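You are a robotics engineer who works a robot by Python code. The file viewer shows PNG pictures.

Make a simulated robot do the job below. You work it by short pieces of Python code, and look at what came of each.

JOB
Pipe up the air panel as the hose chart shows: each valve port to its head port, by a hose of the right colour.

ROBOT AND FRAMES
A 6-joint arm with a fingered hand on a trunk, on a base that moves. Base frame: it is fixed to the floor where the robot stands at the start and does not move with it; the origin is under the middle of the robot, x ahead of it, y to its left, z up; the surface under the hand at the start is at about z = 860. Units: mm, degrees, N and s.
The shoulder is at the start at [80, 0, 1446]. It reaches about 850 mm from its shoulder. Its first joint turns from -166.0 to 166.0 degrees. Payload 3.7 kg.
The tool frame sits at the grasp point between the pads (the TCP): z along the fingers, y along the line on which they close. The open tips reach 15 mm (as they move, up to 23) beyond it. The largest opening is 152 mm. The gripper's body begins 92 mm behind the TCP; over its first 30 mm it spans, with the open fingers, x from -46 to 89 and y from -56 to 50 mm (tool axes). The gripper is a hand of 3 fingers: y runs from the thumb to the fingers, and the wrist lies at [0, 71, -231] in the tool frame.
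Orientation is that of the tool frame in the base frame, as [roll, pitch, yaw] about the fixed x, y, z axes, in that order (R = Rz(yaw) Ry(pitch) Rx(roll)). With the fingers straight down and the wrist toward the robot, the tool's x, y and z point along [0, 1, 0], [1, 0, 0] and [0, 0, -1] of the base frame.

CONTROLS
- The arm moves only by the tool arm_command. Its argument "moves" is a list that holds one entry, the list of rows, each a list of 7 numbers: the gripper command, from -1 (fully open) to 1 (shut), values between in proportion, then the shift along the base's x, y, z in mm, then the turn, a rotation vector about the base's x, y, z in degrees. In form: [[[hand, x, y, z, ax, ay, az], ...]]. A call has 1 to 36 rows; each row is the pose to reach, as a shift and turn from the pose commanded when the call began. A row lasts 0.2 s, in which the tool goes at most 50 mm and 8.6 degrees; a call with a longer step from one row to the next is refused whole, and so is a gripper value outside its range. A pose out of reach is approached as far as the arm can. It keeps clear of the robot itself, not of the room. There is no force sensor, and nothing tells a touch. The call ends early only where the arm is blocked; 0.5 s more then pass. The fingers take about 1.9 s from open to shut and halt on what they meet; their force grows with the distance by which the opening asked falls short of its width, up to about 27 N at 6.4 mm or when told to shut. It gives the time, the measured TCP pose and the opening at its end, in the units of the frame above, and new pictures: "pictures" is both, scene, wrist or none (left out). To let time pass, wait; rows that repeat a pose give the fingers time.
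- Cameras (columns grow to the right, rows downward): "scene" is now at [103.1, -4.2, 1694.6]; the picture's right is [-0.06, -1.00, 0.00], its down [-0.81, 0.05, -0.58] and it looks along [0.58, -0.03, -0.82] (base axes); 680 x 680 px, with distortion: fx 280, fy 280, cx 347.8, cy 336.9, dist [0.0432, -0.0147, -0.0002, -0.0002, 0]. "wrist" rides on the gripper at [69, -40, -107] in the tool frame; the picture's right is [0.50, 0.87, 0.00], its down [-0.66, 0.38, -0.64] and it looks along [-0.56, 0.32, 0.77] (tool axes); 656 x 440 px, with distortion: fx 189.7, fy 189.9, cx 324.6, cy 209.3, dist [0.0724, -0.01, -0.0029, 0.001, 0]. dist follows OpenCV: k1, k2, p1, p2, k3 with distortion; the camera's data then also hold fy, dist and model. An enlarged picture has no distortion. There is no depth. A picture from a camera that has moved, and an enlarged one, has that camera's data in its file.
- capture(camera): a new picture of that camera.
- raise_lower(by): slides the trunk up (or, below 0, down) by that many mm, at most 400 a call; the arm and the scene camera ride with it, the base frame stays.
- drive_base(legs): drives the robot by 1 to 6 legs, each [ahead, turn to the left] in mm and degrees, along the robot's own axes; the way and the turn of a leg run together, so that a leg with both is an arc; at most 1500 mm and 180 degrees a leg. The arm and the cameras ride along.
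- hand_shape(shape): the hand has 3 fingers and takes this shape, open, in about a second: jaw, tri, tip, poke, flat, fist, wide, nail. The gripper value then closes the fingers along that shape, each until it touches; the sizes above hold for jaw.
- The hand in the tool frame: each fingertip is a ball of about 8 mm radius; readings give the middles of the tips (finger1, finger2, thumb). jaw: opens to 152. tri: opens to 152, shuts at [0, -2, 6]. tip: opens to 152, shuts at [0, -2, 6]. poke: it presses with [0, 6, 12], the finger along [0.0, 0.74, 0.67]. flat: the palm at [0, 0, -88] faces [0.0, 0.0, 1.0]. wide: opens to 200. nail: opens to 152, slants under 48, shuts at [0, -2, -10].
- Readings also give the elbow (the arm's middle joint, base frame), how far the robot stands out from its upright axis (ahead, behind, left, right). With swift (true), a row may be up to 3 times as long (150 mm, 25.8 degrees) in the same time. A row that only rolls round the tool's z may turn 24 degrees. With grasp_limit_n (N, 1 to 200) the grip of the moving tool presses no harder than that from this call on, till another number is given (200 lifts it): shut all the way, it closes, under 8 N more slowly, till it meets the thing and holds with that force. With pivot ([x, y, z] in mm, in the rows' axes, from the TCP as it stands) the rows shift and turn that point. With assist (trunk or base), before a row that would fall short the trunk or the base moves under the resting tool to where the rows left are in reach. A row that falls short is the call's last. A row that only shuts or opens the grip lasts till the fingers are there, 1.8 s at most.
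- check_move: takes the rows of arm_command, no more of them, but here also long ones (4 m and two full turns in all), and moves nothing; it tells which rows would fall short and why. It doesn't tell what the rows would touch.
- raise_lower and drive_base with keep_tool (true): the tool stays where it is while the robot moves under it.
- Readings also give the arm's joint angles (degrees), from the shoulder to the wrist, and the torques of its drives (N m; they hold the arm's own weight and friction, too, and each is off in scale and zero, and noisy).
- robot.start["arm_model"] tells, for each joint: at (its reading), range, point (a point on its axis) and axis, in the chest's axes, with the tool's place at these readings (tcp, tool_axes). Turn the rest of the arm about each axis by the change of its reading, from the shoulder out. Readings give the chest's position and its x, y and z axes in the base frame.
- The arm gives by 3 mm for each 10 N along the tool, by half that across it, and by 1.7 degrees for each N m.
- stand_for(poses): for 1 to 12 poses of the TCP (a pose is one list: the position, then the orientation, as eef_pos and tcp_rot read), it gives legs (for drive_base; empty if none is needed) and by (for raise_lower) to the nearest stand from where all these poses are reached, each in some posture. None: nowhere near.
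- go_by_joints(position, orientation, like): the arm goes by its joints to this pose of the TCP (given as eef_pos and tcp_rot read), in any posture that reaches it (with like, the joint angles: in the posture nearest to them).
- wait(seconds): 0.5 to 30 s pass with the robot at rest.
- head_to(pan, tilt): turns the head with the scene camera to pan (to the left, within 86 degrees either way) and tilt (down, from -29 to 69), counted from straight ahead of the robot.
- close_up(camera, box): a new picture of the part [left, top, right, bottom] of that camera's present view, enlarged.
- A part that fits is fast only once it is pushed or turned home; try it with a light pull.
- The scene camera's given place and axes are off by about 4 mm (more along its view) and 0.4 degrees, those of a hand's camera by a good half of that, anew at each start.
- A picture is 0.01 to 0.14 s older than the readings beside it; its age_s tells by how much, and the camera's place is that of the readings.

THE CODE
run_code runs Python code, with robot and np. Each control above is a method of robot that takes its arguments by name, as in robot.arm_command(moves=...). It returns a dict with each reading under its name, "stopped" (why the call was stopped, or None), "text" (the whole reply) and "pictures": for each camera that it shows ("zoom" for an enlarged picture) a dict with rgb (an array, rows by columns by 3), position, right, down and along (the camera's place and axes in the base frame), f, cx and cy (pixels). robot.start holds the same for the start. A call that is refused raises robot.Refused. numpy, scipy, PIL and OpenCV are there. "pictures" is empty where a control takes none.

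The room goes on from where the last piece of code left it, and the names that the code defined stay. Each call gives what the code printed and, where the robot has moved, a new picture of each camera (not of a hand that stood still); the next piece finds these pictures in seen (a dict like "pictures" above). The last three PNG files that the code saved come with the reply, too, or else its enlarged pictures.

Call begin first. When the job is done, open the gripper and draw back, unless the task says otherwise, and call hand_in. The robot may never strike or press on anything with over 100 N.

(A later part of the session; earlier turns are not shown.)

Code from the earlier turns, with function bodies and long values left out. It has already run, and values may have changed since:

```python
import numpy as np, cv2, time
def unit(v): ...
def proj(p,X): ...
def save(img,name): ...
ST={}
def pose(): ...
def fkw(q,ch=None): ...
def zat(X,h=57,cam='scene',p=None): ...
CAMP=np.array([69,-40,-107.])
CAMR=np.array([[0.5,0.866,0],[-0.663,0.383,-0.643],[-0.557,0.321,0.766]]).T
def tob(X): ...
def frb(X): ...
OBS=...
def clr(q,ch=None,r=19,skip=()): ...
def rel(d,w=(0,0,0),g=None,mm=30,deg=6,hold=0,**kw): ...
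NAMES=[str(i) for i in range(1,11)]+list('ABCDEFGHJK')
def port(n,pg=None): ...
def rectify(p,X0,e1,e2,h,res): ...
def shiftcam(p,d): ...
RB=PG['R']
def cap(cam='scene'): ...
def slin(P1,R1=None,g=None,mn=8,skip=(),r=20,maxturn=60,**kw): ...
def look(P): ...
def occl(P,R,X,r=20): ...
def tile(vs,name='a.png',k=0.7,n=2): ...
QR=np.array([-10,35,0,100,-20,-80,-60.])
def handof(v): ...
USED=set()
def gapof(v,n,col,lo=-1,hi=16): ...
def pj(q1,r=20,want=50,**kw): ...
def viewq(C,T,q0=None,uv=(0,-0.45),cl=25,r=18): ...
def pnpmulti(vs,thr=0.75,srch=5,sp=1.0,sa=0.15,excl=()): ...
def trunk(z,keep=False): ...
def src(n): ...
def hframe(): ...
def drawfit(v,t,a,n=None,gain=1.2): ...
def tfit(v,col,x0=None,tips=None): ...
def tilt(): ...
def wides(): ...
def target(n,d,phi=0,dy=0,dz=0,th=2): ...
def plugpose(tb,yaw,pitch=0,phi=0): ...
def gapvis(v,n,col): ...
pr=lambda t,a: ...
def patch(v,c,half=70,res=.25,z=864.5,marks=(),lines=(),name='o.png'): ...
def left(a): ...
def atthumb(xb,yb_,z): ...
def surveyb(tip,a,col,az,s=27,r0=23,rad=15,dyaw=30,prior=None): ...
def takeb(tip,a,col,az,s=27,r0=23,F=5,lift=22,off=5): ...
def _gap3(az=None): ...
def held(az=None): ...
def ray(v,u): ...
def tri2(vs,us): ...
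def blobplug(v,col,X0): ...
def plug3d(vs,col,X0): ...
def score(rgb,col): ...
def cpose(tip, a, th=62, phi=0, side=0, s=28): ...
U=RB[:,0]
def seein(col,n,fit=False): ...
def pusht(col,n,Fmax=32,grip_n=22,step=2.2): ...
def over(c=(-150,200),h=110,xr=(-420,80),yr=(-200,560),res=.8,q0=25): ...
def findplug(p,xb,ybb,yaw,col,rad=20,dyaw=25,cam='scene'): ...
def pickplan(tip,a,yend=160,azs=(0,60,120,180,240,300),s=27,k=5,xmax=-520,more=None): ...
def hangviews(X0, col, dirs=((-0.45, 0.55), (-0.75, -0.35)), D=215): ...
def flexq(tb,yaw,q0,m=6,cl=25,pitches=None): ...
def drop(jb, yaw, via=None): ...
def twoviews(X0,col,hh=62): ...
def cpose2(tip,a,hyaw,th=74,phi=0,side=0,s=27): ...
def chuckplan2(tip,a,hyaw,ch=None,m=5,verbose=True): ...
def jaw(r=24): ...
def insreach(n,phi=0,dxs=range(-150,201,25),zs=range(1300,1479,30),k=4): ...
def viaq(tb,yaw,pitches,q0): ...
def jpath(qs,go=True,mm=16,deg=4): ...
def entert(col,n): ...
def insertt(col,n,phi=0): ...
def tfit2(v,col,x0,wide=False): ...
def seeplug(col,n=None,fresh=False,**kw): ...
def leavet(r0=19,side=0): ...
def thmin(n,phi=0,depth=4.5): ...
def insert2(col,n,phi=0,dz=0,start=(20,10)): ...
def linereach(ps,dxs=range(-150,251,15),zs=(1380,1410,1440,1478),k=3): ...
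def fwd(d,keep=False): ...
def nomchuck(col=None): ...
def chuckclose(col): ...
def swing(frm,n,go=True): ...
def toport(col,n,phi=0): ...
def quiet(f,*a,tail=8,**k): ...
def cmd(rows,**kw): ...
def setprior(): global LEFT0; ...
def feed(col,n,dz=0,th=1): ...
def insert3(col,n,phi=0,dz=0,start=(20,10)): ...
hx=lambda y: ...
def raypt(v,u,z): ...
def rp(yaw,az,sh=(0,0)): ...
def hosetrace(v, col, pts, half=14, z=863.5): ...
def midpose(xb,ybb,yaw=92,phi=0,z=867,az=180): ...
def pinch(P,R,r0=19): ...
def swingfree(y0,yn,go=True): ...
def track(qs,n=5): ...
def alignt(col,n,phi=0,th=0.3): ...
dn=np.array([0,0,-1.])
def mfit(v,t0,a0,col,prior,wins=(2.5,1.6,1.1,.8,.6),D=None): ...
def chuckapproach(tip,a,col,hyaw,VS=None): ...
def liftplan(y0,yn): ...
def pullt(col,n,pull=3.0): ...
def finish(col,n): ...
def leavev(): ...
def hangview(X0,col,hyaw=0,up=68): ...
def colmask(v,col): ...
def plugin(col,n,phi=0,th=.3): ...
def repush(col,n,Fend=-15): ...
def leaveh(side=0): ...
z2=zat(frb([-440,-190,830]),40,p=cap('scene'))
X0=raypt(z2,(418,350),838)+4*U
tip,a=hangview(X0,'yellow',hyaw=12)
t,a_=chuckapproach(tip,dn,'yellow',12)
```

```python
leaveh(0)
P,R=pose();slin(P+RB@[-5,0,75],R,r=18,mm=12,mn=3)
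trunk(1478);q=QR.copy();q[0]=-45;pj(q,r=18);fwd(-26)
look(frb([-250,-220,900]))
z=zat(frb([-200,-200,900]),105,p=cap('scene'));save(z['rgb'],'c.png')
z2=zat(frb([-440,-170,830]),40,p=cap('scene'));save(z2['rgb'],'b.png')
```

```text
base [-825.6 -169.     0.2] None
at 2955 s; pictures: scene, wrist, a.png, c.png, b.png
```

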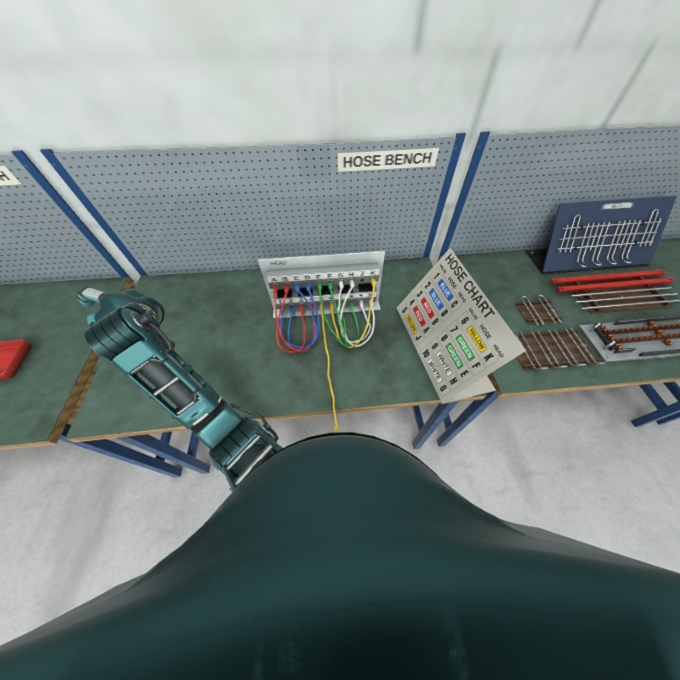

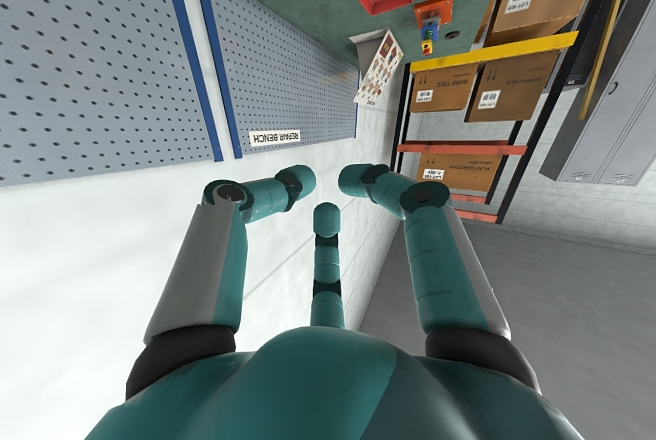

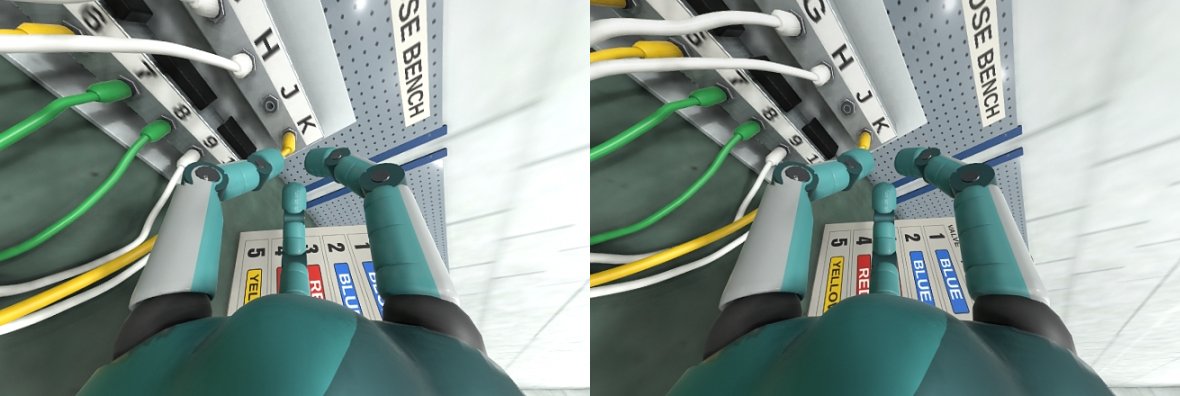

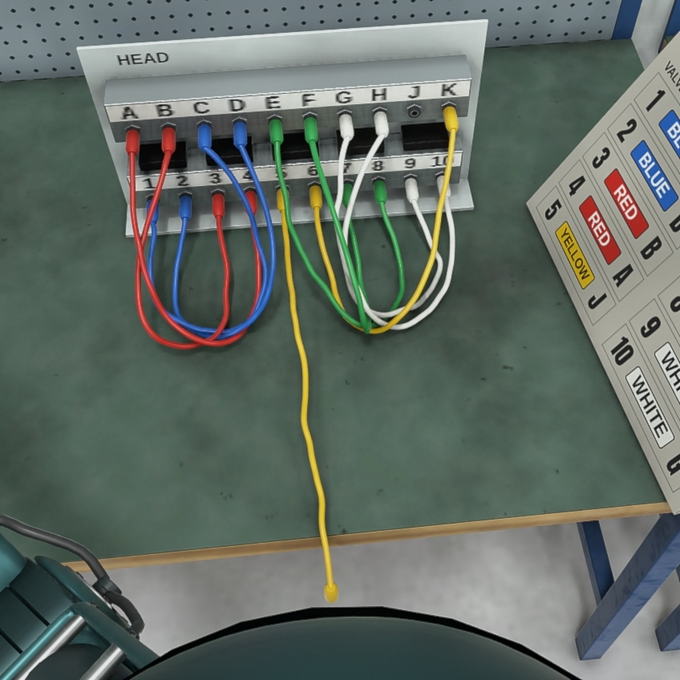

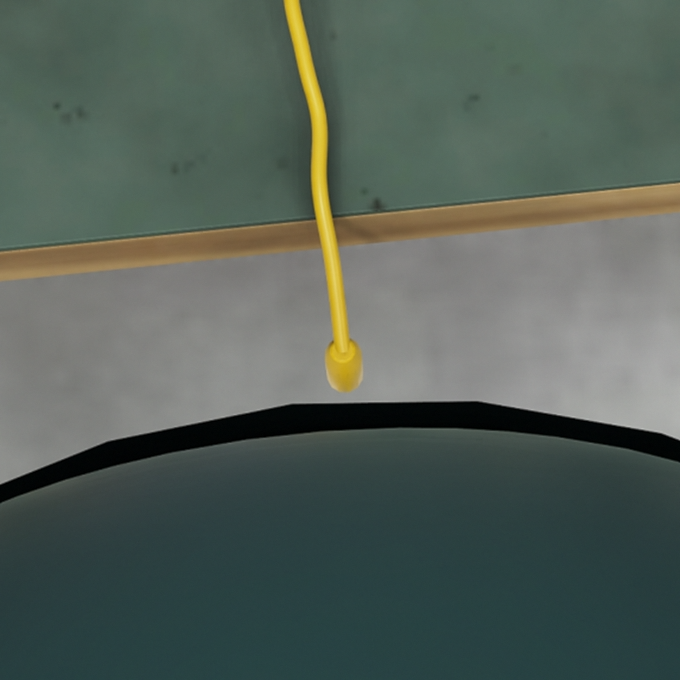

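```python
X0=raypt(z2,(344,365),836)+4*U;print(tob(X0))
pj(QR,r=19);jaw();nomchuck('yellow')
tip,a=hangview(X0,'yellow',hyaw=3)
t,a_=chuckapproach(tip,dn,'yellow',3);print(ST['joint angles'],tob(t))
```

```text
[[-445.28 -170.    836.  ]]
chuck (0.0, 74, 0, 0, array([-16., -13.,  94., -49., -61., -84.]))
[[-444.86 -168.77  806.05]] [ 0.02  0.01 -1.  ] [(12, 65, 88)]
chuck (0.0, 74, 0, 0, array([-16., -13.,  92., -50., -60., -83.]))
hover fit [-1.3 -0.1 -1. ] [(16, 56, 93)]
in fingers s 29.4 left -0.3 up 5.3 yaw -0.4 pitch 1.8 [(20, 58, 98)] off [-2.2 -0.9  0.1]
[-16.4, -13.0, 0.0, 91.5, -50.0, -60.1, -82.4] [[-445.27 -168.05  804.21]]
at 2969 s; pictures: scene, wrist, b.png, a.png
```

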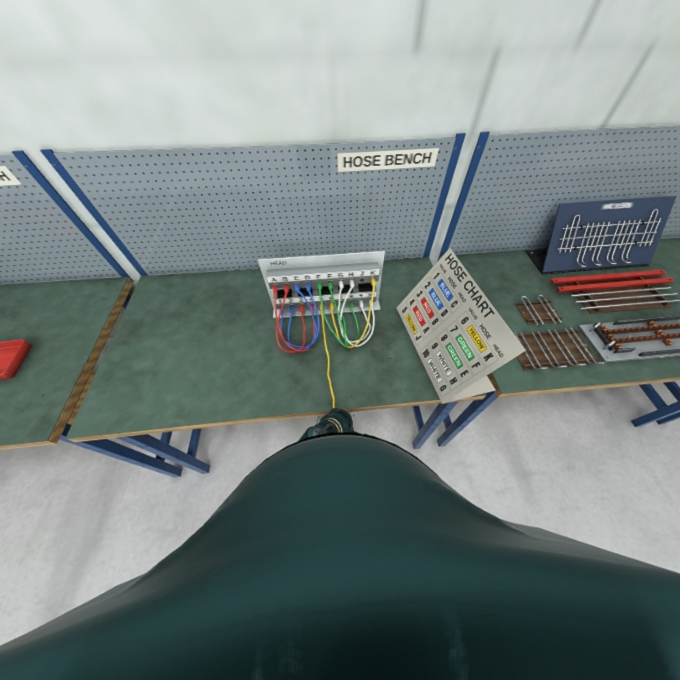

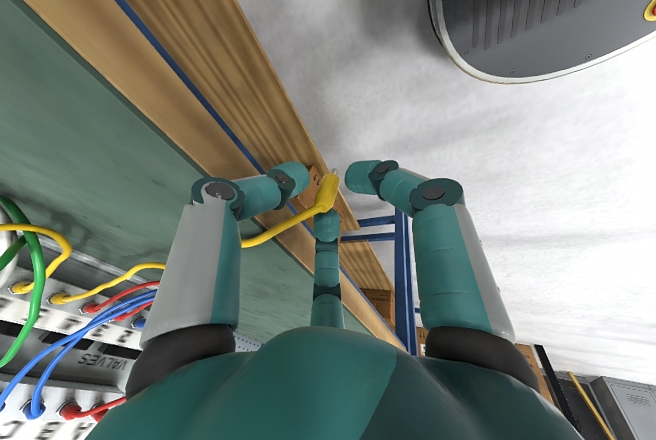

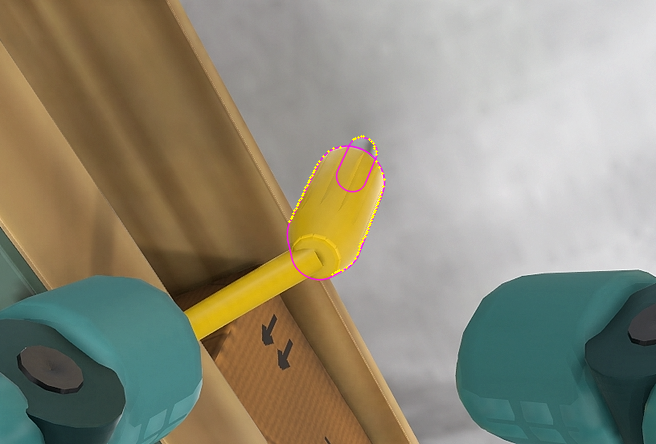

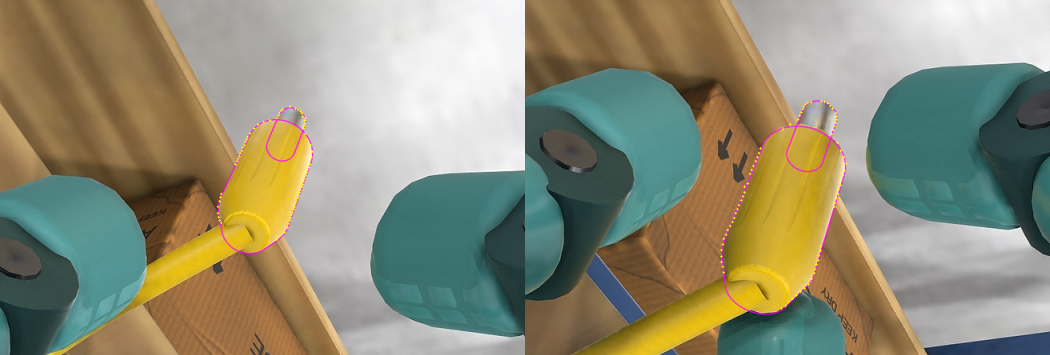

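```python
chuckclose('yellow')
quiet(swing,'5','J')
toport('yellow','J')
```

```text
[[11.5, 7.0, 5.3], [-11.1, 6.2, 4.9], [0.4, -11.0, 4.7]] 10.5
ih s 24.2 left -0.2 up 7.4 yaw 0.3 pitch -2.7(16, 21)
[   1.    9.    0.   99.  -21. -101. -116.] -68 -45
[  16.   21.    0.   80.    8. -103. -126.] -40 -60
[  26.   21.    0.   73.   32. -101. -103.] -15 -60
[  37.   28.    0.   41.   66. -101.  -68.] 15 -15
clear 38.6 len/az/off [(401, 205, 100), (391, 200, 95), (382, 197, 92), (374, 196, 90), (367, 197, 87), (361, 198, 86), (354, 199, 86), (348, 202, 87)
  via ([-175, np.float64(-293.99658365227214), 1088], 8) pitch 15 roll 0 [ 34.  18.   0.  61.  82. -75. -38.]
  clear 128.2 136.2 yaw change -37
(np.float64(-13.3), 0, 1300, 19, [24.0, 36.0, 75.0, 57.0, -74.0, 12.0], [21.0, 52.0, 39.0, 63.0, -61.0, -5.0])
(np.float64(-19.1), 0, 1300, 19, [24.0, 36.0, 75.0, 57.0, -74.0, 12.0], [21.0, 52.0, 39.0, 63.0, -61.0, -5.0])
  pose [ 25.  32.   0.  89.  56. -80.  19.]
  pose [ 24.  35.   0.  77.  56. -74.  13.]
  clear 151.5 61.7 yaw change -8
ih s 24.8 left -0.4 up 7.5 yaw 0.6 pitch -5.5(18, 22) e [-49.3   1.4  21.2] yaw 0.4 pitch -2.5 cam 6
at 2995 s; pictures: scene, wrist, b.png
```

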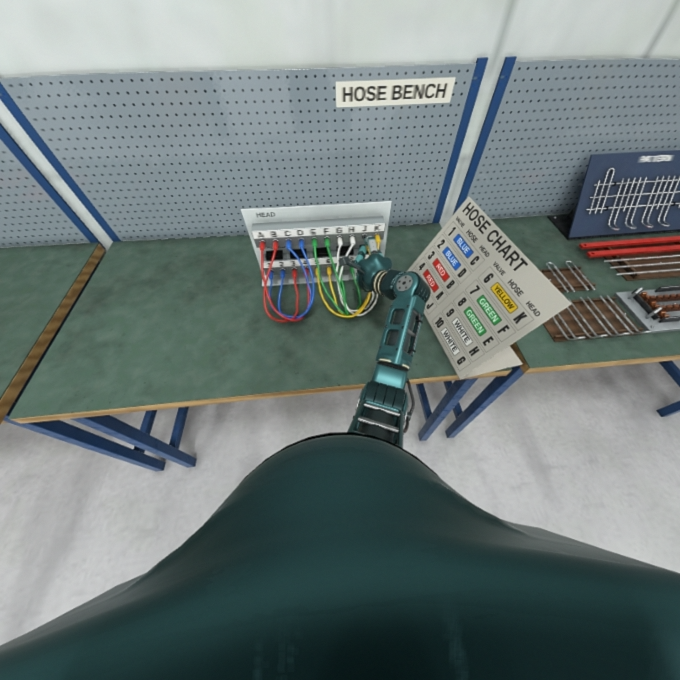

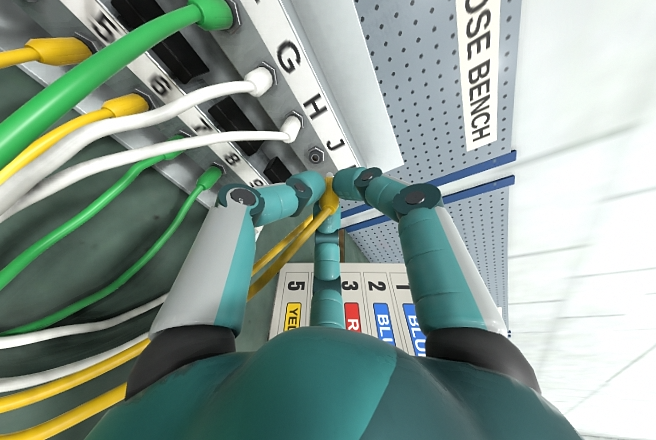

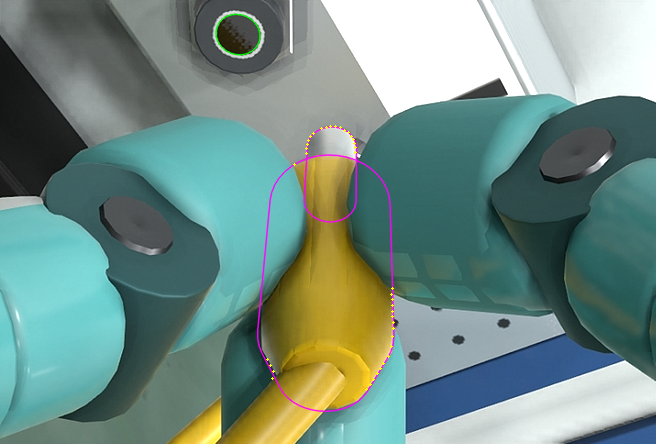

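```python
ok=plugin('yellow','J')
```

```text
prior -0.7 7.1
ih s 25.6 left -0.9 up 7.2 yaw 0.9 pitch -5.4(18, 22) e [-48.4   1.   20.9] yaw 0.7 pitch -2.4 cam 6
ih s 25.5 left -0.8 up 7.3 yaw 0.7 pitch -5.6(19, 15) e [-25.4  -0.4   8.6] yaw -0.2 pitch -0.2 cam 6
ih s 25.7 left -1.0 up 7.2 yaw 0.9 pitch -5.5(16, 23) e [-14.6  -0.3   1.5] yaw 0.0 pitch 0.5 cam 6
spread [0.2 0.1 0.1 0.2 0.2]
  e [-7.2  0.7  0.6] yp -0.1 0.3 exp 18.9 gap [16.8 16.8 16.8 16.8 16.8 16.8] F [0. 0. 0.] cam 3
  e [-3.2  0.1 -0.5] yp -0.2 0.4 exp 14.9 gap [13.9 14.5 14.7 15.  15.2 15.2] F [0. 0. 0.] cam 3
  e [-0.7 -0.7  0.1] yp 0.3 0.3 exp 12.4 gap [13.8 13.8 13.5 13.6 13.3 13.3] F [-0.6 -0.1 -0.2] cam 2
  e [ 0.3  0.6 -0.1] yp 0.4 0.4 exp 11.4 gap [10.9 10.5 10.8 11.  10.9] F [-0.9 -0.2  0.1] cam 2
  e [1.7 0.1 0.1] yp 0.3 0.4 exp 10.0 gap [10.4 10.1 10.  10.3 10.  10.1] F [-0.9  0.1 -0.5] cam 2
  e [ 3.   0.4 -0. ] yp 0.3 0.4 exp 8.7 gap [9.  8.7 8.6 8.9 8.7] F [-1.1 -0.3 -0.8] cam 2
  e [ 4.2  0.1 -0.4] yp 0.4 0.3 exp 7.5 gap [8.7 8.3 8.3 8.6 8.3] F [-4.7  0.2  0.3] cam 2
  e [ 6.1  0.4 -0.2] yp 0.3 0.3 exp 5.6 gap [6.4 6.6 5.9 6.4 6. ] F [-4.   0.2 -0.2] cam 3
  e [ 7.1  0.2 -0.3] yp 0.5 0.3 exp 4.6 gap [6.1 6.2 5.4 5.9 5.4] F [-6.8  0.7 -0.3] cam 2
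  e [ 8.1  0.4 -0.5] yp 0.4 0.3 exp 3.6 gap [4.4 4.6 4.4 4.8 4.7] F [-11.5  -0.1   0. ] cam 1
  e [ 8.6  0.5 -0.1] yp 0.3 0.4 exp 3.1 gap [4.4 4.1 4.2 4.1] F [-13.2   0.3   0.3] cam 2
  e [12.6  0.5 -0.2] yp 0.4 0.3 exp -0.9 gap [-0.3 -0.2] F [-10.2   0.2   0.1] cam 2
  e [12.9  0.5  0. ] yp 0.3 0.2 exp -1.2 gap [-0.4 -0.4] F [-13.1   0.2  -0.1] cam 2
home
pull [-9, -1, 1, 3]
  e [11.9  0.5  0. ] yp 0.3 0.2 exp -0.2 gap [-0.5  0.2] F [ 3.2 -0.4  0.2] cam 2
SEATED J
at 3013 s; pictures: scene, wrist, b.png, a.png
```

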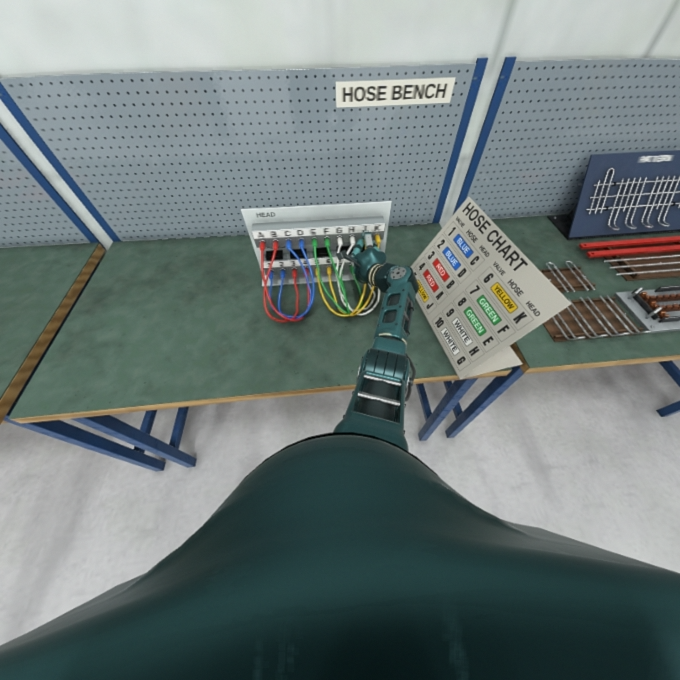

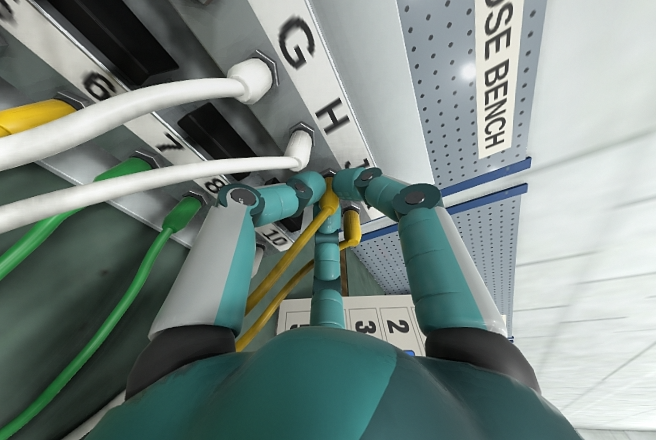

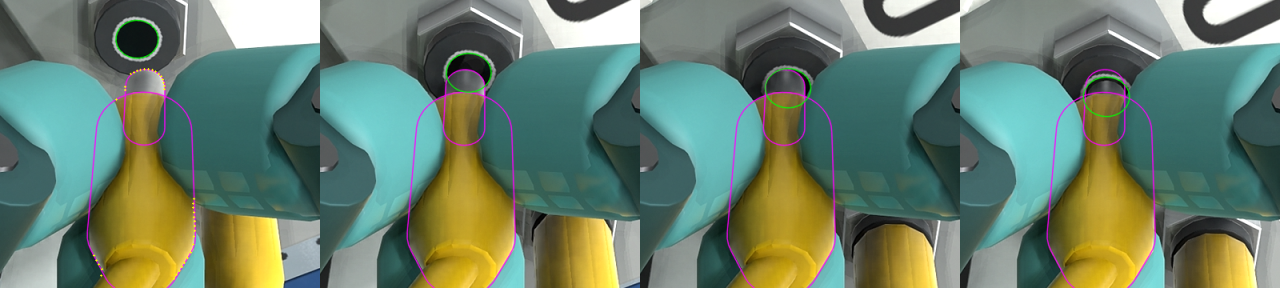

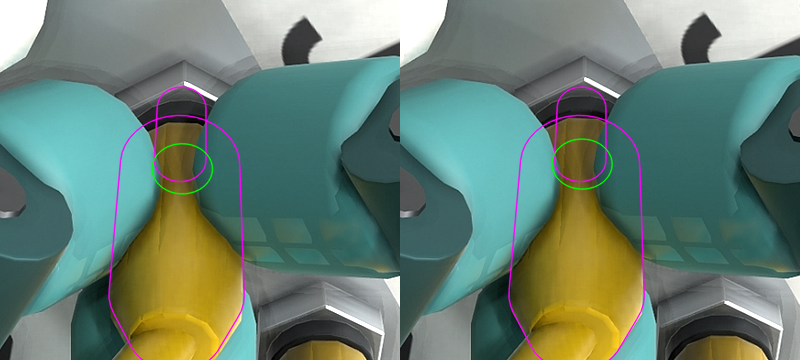

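```python
leaveh(0)
P,R=pose();slin(P+RB@[-5,0,75],R,r=18,mm=12,mn=3)
trunk(1478);q=QR.copy();q[0]=-45;pj(q,r=18)
look(frb([-150,-180,920]))
z=zat(frb([-70,-170,950]),68,p=cap('scene'));save(z['rgb'],'c.png')
print(sorted(USED))
```

```text
['1', '10', '2', '3', '4', '5', '6', '7', '8', '9', 'A', 'B', 'C', 'D', 'E', 'F', 'G', 'H', 'J', 'K']
at 3030 s; pictures: scene, wrist, a.png, c.png
```

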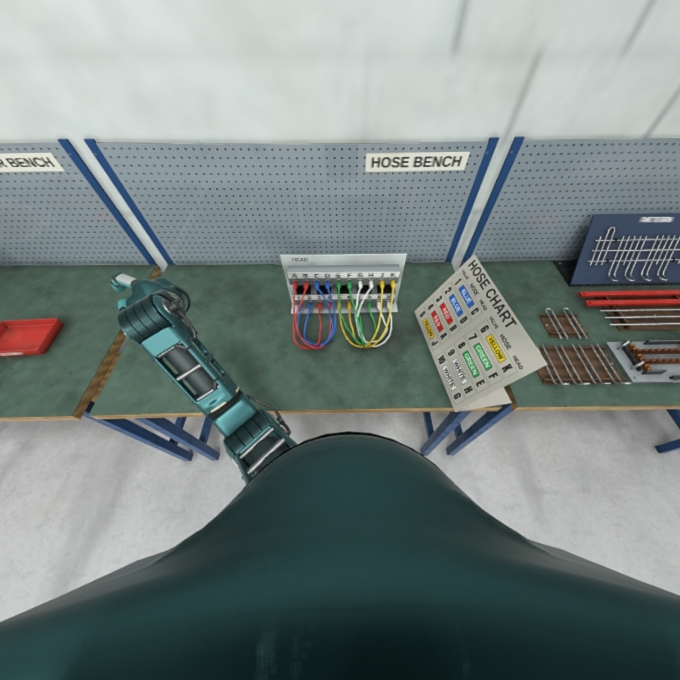

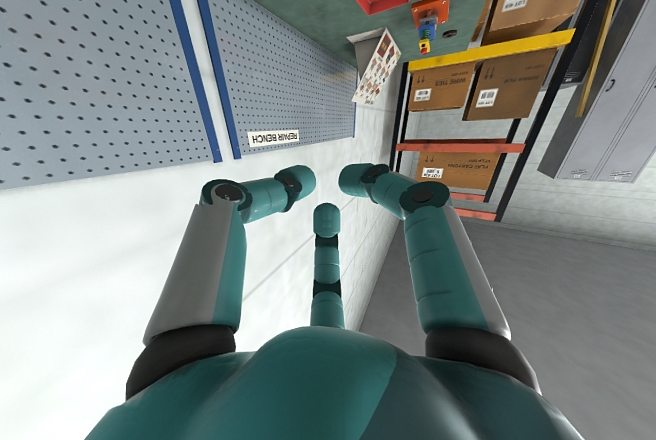

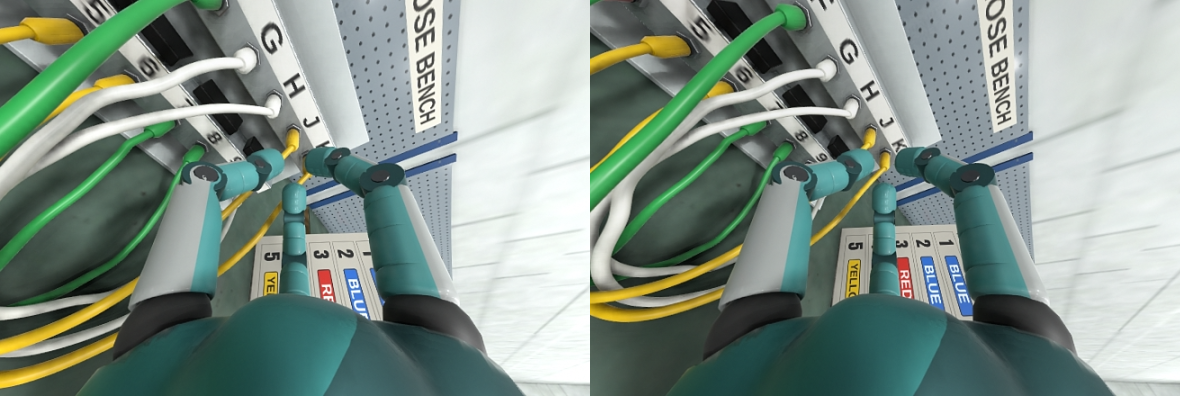

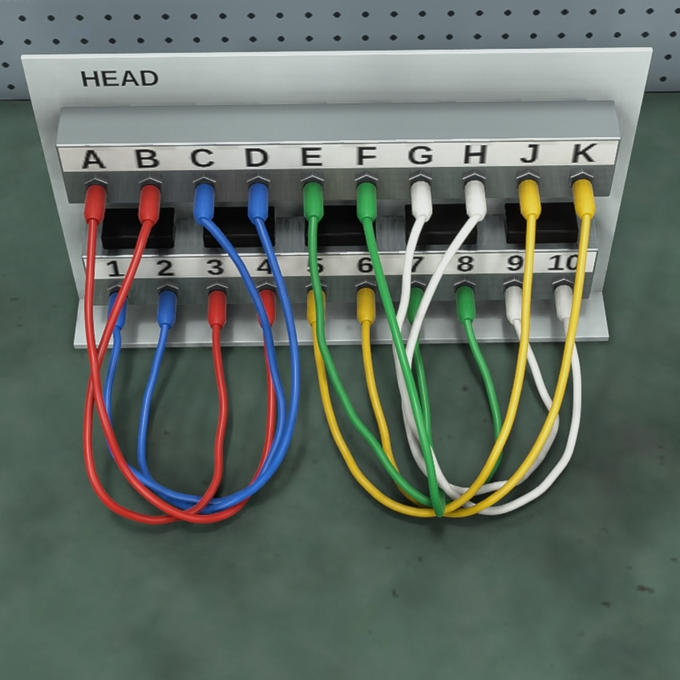

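```python
COL=dict(zip(['1','2','3','4','5','6','7','8','9','10'],['blue','blue','red','red','yellow','yellow','green','green','white','white']))
COL.update(dict(A='red',B='red',C='blue',D='blue',E='green',F='green',G='white',H='white',J='yellow',K='yellow'))
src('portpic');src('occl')
pj(QR,r=18);fwd(120)
for y in (-20,-170,-320):
    for x,z_ in ((-75,1150),(-90,1170),(-110,1190)):
        for uv in ((0,-.45),(0,-.65)):
            q,e=viewq(frb([x,y,z_]),frb([-5,y,985]),q0=[0,20,0,90,0,-60,0],uv=uv,cl=30);P,R,_=fkw(q);print(y,x,uv,q.round(),round(e),clr(q,r=18),tob(P).round())
```

```text
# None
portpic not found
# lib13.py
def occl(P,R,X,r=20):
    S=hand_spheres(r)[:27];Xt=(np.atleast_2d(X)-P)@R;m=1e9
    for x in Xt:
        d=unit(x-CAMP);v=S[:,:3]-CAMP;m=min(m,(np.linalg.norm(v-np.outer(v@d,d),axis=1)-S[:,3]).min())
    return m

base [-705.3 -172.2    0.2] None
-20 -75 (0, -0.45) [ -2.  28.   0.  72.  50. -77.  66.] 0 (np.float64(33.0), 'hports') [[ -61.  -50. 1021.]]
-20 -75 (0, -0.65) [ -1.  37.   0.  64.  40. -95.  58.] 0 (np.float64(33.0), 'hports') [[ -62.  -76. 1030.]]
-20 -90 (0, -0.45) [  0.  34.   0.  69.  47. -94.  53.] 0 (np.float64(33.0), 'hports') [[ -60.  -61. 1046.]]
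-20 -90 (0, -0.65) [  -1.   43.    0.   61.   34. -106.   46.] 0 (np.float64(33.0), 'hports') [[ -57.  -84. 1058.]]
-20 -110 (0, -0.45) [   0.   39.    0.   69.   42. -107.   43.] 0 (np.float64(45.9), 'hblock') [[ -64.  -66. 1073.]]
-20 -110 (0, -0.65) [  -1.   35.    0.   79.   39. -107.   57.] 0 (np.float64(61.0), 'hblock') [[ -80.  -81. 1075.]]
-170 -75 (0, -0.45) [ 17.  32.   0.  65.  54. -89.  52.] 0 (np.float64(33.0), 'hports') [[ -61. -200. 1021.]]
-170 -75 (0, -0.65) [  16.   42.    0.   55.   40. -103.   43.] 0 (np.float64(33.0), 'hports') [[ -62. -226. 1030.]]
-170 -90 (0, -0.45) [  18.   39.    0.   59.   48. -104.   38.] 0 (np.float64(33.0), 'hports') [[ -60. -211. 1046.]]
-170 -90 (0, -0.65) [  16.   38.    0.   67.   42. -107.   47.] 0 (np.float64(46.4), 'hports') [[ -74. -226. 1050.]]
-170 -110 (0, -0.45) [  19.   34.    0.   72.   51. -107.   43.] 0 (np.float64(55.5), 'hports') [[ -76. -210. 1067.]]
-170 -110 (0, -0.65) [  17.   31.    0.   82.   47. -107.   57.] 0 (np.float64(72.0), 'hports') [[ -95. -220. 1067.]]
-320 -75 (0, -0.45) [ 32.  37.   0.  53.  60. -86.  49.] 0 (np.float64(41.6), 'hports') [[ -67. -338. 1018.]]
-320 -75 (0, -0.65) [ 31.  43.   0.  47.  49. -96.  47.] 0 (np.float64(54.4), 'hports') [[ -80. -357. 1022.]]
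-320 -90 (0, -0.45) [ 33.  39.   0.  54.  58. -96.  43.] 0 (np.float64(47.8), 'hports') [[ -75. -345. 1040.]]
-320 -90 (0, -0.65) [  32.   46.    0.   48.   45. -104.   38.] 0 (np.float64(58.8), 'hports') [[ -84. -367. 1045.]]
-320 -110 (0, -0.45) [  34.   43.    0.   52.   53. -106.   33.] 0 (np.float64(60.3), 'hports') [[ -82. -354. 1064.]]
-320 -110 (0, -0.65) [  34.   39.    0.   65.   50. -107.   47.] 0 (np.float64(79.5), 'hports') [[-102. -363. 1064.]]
at 3035 s; pictures: scene, wrist
```

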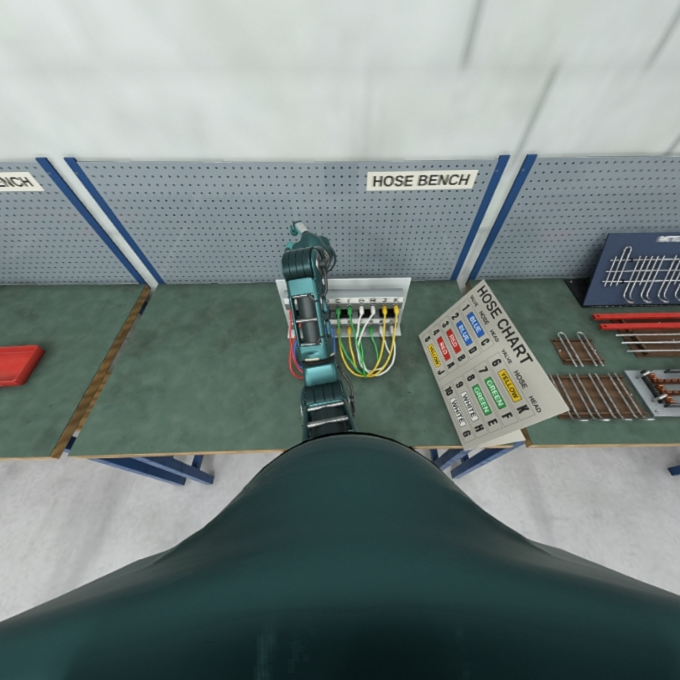

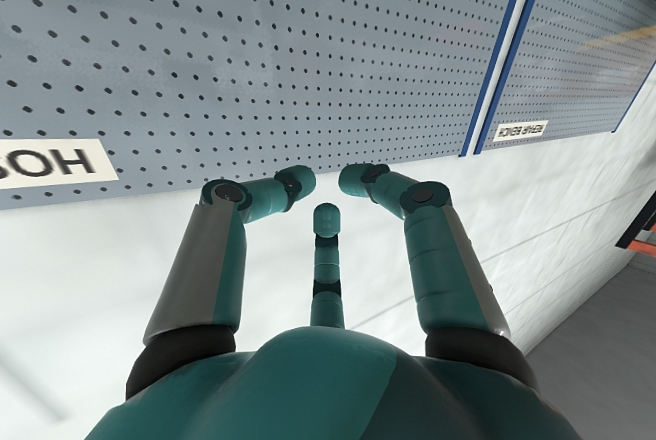

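```python
OBS['hoses']=([-130,-365,860],[0,30,1045]);OBS['hoses2']=([-205,-365,860],[-130,30,1000])
VQ={}
for y in (-35,-170,-305):
    o=[]
    for x,z_ in ((-45,1150),(-60,1170),(-70,1200)):
        for uv in ((0,-.5),(-1.0,-.3),(1.0,-.3),(-.6,-.55),(.6,-.55)):
            for q0 in ([0,20,0,90,0,-60,0],[0,20,0,90,40,-60,90],[0,20,0,90,-40,-60,-90]):
                q,e=viewq(frb([x,y,z_]),frb([-5,y,990]),q0=q0,uv=uv,cl=22);P,R,_=fkw(q);c=clr(q,r=18)
                near=[n for n in NAMES if abs(tob(port(n))[0][1]-y)<85];X=np.array([port(n) for n in near]);xc=((X-P)@R-CAMP)@CAMR
                vis=sum((occl(P,R,x_,18)>8)&(abs(k[0]/k[2])<1.45)&(abs(k[1]/k[2])<.9) for x_,k in zip(X,xc))
                if e<12 and c[0]>18: o.append((-(vis/len(near))*100+(z_-1150)*.3,x,z_,uv,vis,len(near),q,c))
    o.sort(key=lambda t:t[0]);VQ[y]=o[0][6]
    for t_ in o[:2]: print(y,t_[1:6],t_[6].round(),t_[7])
```

```text
-35 (-70, 1200, (-0.6, -0.55), np.int64(8), 8) [ -8.  25.   0.  93.  18. -80.  85.] (np.float64(26.0), 'hoses')
-35 (-70, 1200, (-1.0, -0.3), np.int64(7), 8) [ -30.   51.    0.   43.  -45.  -86. -163.] (np.float64(24.5), 'hoses')
-170 (-70, 1200, (-1.0, -0.3), np.int64(7), 8) [ -15.   64.    0.   20.  -37.  -86. -141.] (np.float64(24.6), 'hoses')
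-170 (-70, 1200, (-0.6, -0.55), np.int64(7), 8) [ 15.  39.   0.  72.  34. -99.  32.] (np.float64(25.0), 'hblock')
-305 (-70, 1200, (0.6, -0.55), np.int64(8), 8) [ 21.  20.   0.  86.  70. -52. 112.] (np.float64(25.7), 'hoses')
-305 (-70, 1200, (-0.6, -0.55), np.int64(7), 8) [ 25.  29.   0.  85.  34. -86.  66.] (np.float64(25.0), 'hoses')
at 3035 s; pictures: none, as the robot has not moved
```

```python
GAP={};PIC={}
def inspect_here():
    w=cap('wrist');P,R=handof(w)
    for n in NAMES:
        X=port(n)-4*U;xc=((X-P)@R-CAMP)@CAMR
        if xc[2]<30 or abs(tob(X)[0][1]-tob(w['position'])[0][1])>125: continue
        u=proj(w,X)
        if not(60<u[0]<596 and 42<u[1]<398) or occl(P,R,X,18)<6: continue
        try: v=zat(X,55,'wrist',w)
        except Exception as e: continue
        d,names=pnpmulti([v],excl=set(NAMES));v=shiftcam(v,d);g=gapof(v,n,COL[n]);GAP.setdefault(n,[]).append((round(float(np.median(g)),1),round(float(np.ptp(g[1:-1])),1),len(names)))
        # rectified crop: panel to the top, plug pointing down
        c=v['position']-X;e2=unit(np.cross(U,c));im,ok=rectify(v,X-6*U,-U,-e2,17,.17);im=np.ascontiguousarray(np.transpose(im,(1,0,2)));cv2.putText(im,n,(4,22),0,.8,(255,0,255),2);PIC.setdefault(n,[]).append(im)
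for y in (-35,-170,-305):
    pj(VQ[y],r=18,want=22);rel([0,0,0],hold=2);inspect_here()
print(GAP)
tile([PIC[n][0] for n in NAMES if n in PIC],'a.png',k=1,n=7)
```

```text
{'1': [(2.0, 0.4, 0)], '2': [(-3.0, 0.0, 1)], '3': [(0.8, 0.1, 1)], '4': [(0.1, 5.5, 1), (-1.4, 0.3, 0)], 'B': [(1.1, 0.1, 0)], 'C': [(-0.2, 0.3, 1)], 'D': [(0.0, 0.5, 2), (-2.0, 0.5, 0)], 'E': [(-0.0, 0.4, 2), (-2.2, 0.3, 0)], '5': [(-1.5, 0.3, 0)], '6': [(-0.7, 8.6, 0)], '7': [(-1.8, 0.4, 0), (0.1, 4.6, 2)], 'F': [(-1.6, 0.4, 0), (0.3, 0.2, 1)], '8': [(-0.3, 0.2, 2)], '9': [(6.5, 5.1, 1)], '10': [(0.1, 0.2, 1)], 'G': [(0.1, 0.3, 2)], 'H': [(0.1, 0.3, 2)], 'J': [(-0.3, 0.5, 0)]}
at 3069 s; pictures: scene, wrist, a.png
```

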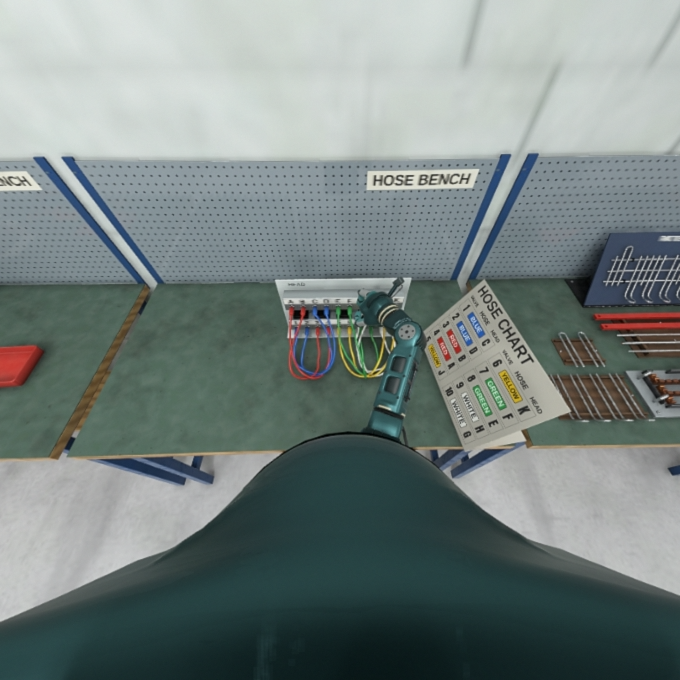

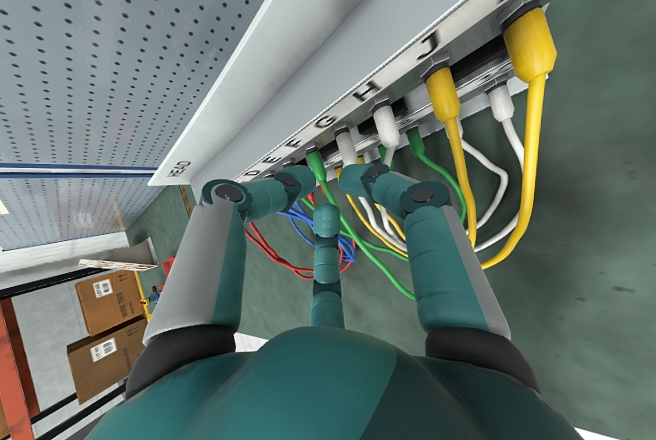

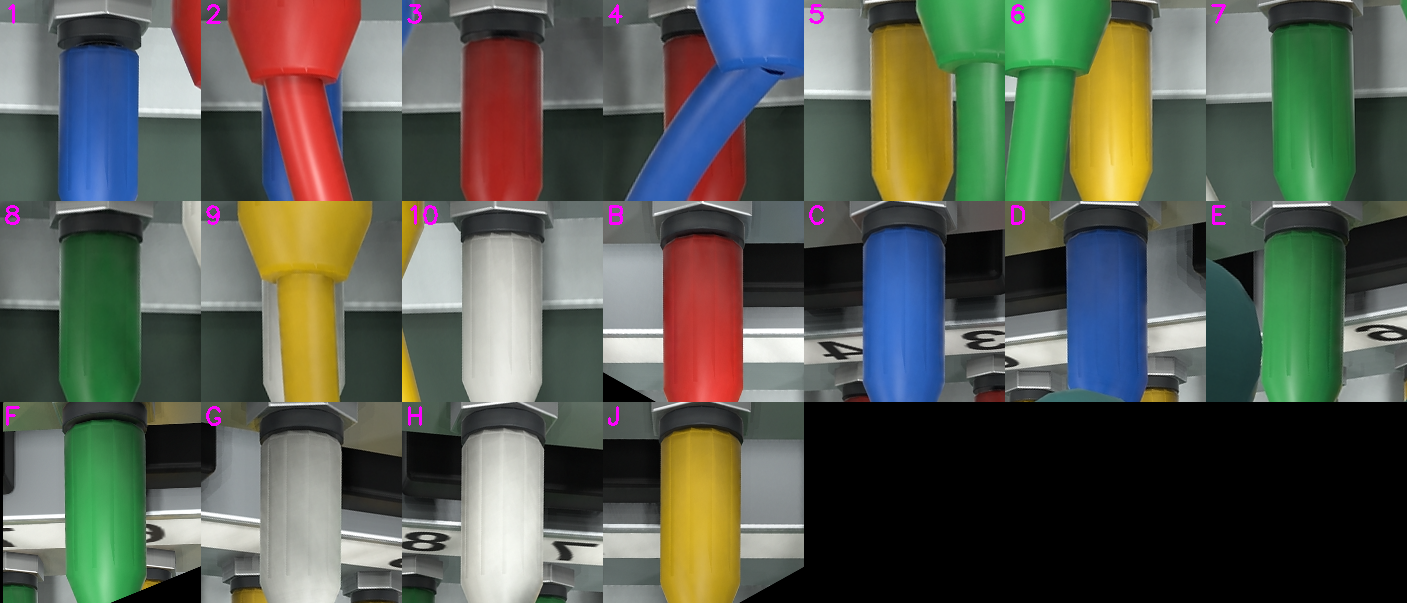

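```python
def findview(C,T,names,cl=15):
    o=[]
    for uv in ((0,-.5),(-.7,-.45),(.7,-.45),(-1.0,-.2),(1.0,-.2)):
        for q0 in ([0,20,0,90,0,-60,0],[0,20,0,90,40,-60,90],[0,20,0,90,-40,-60,-90],[-20,30,0,70,-60,-80,0],[20,30,0,70,60,-80,0]):
            q,e=viewq(frb(C),frb(T),q0=q0,uv=uv,cl=cl+3);P,R,_=fkw(q);c=clr(q,r=18)
            X=np.array([port(n) for n in names]);xc=((X-P)@R-CAMP)@CAMR
            vis=sum((occl(P,R,x_,18)>6)&(k[2]>20)&(abs(k[0]/k[2])<1.3)&(abs(k[1]/k[2])<.82) for x_,k in zip(X,xc))
            if c[0]>cl: o.append((e-vis*20,round(e),int(vis),uv,q.round(1),c))
    o.sort(key=lambda t:t[0])
    for t_ in o[:2]: print(t_[1:])
    return o[0][4]
qL=findview([-14,150,1010],[-3,-20,965],['1','2','3','A'])
qL2=findview([-25,90,1150],[-3,-20,990],['1','2','3','A','B'])
qR=findview([-25,-440,1150],[-3,-320,990],['9','10','J','K'])
```

```text
(49, 3, (1.0, -0.2), array([-26.5,  46.8,   0. ,  20. ,  28.1, -32.5,  91.4]), (np.float64(20.6), 'hoses'))
(49, 3, (1.0, -0.2), array([-26.5,  46.8,   0. ,  20. ,  28.2, -32.5,  91.4]), (np.float64(20.6), 'hoses'))
(0, 5, (-0.7, -0.45), array([-26.8,  45.9,   0. ,  54.8, -18.2, -80.4,  86.2]), (np.float64(21.0), 'hblock'))
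(0, 5, (0.7, -0.45), array([ -33.6,   43.1,    0. ,   35.1,  -71.3,  -22. , -135.1]), (np.float64(23.2), 'hoses'))
(0, 4, (0.7, -0.45), array([ 34.8,  48.6,   0. ,  22.4, 108.5, -67.7,  98.7]), (np.float64(29.2), 'hblock'))
(0, 4, (-0.7, -0.45), array([ 35.1,  51.1,   0. ,  33.6,  53.8, -74.9,  79.4]), (np.float64(23.0), 'hoses'))
at 3069 s; pictures: none, as the robot has not moved
```

```python
def crops(names,half=11,res=.075):
    w=cap('wrist');out=[]
    for n in names:
        X=port(n)-1*U
        try: v=zat(X,55,'wrist',w)
        except Exception as e: print(n,'no view');continue
        c=v['position']-X;e2=unit(np.cross(U,c));im,ok=rectify(v,X,-U,-e2,half,res);im=np.ascontiguousarray(np.transpose(im,(1,0,2)));im=(255*(im/255.)**.7).astype(np.uint8)
        cv2.putText(im,'%s %.0f'%(n,np.degrees(np.arcsin(-unit(c)@U))),(4,22),0,.8,(255,0,255),2);out.append(im)
    return out
pj(qR,r=18,want=22);rel([0,0,0],hold=2);cR=crops(['7','8','9','10','H','J','K'])
pj(qL2,r=18,want=22);rel([0,0,0],hold=2);cL=crops(['1','2','3','4','A','B','C'])
tile(cL+cR,'a.png',k=1,n=5)
```

```text
at 3082 s; pictures: scene, wrist, a.png
```

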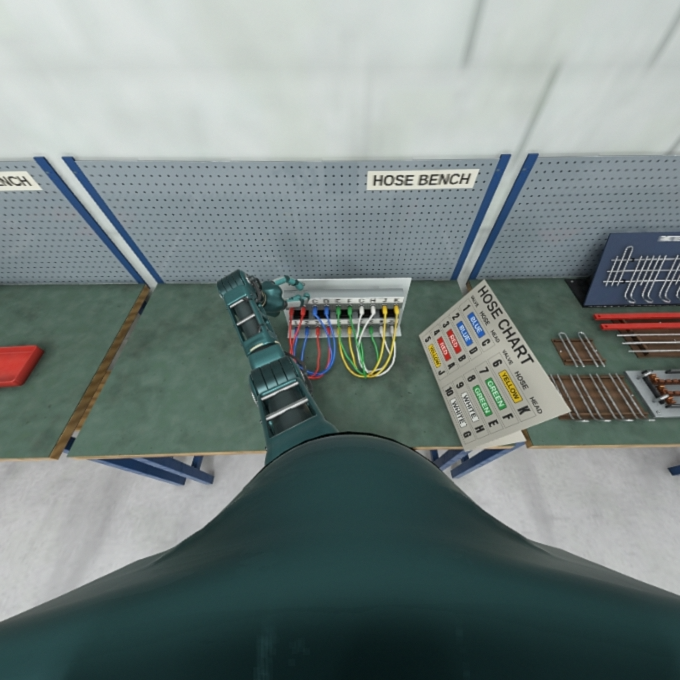

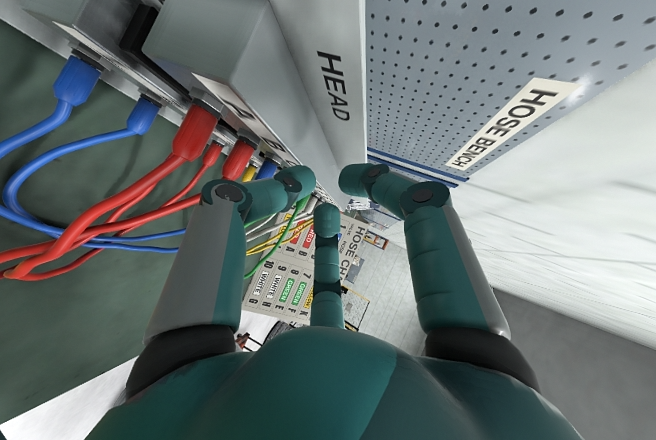

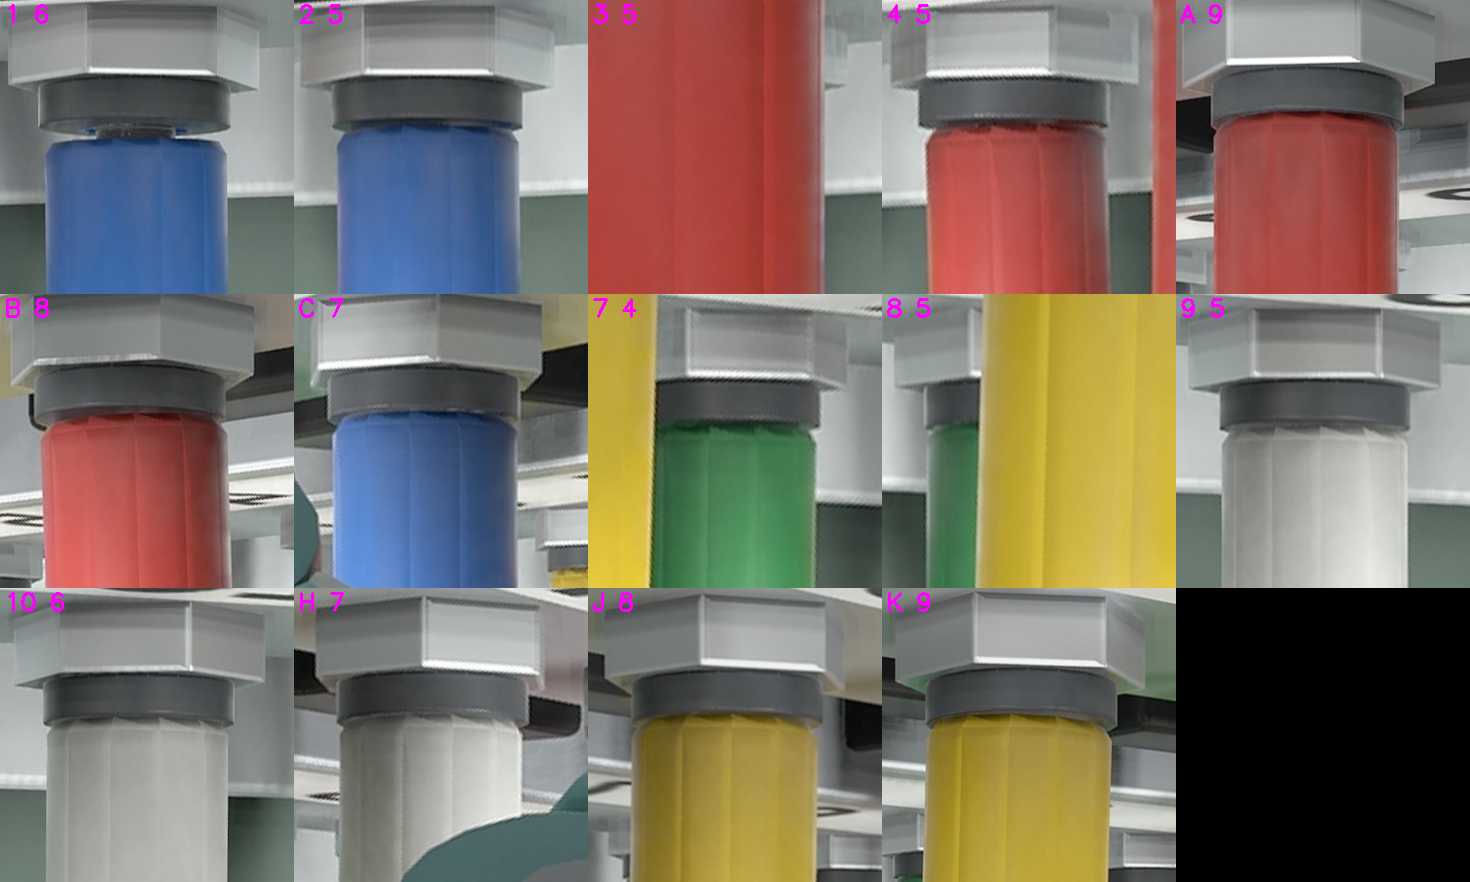

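```python
q1=findview([-28,-114,1185],[-3,-114,990],['3','5','C','D','E'])
q2=findview([-28,-228,1185],[-3,-228,990],['6','8','F','G','H'])
pj(q1,r=18,want=20);rel([0,0,0],hold=2);c1=crops(['3','5','C','D','E']);print(tob(cap('wrist')['position']))
pj(q2,r=18,want=20);rel([0,0,0],hold=2);c2=crops(['6','8','F','G','H'])
tile(c1+c2,'a.png',k=1,n=5)
```

```text
(5, 5, (-0.7, -0.45), array([  1.6,  31.2,   0. ,  83.5,  21. , -83.3,  76.5]), (np.float64(18.9), 'hblock'))
(6, 5, (-0.7, -0.45), array([  1.1,  31.2,   0. ,  84. ,  19.8, -83.2,  78.8]), (np.float64(20.4), 'hoses'))
(4, 5, (-0.7, -0.45), array([ 15.8,  34.6,   0. ,  77.2,  28.2, -86.7,  62.4]), (np.float64(17.9), 'hblock'))
(6, 5, (-0.7, -0.45), array([ 15. ,  34. ,   0. ,  78.9,  26.7, -86.1,  66.1]), (np.float64(20.4), 'hoses'))
[[ -30.71 -112.92 1184.35]]
at 3090 s; pictures: scene, wrist, a.png
```

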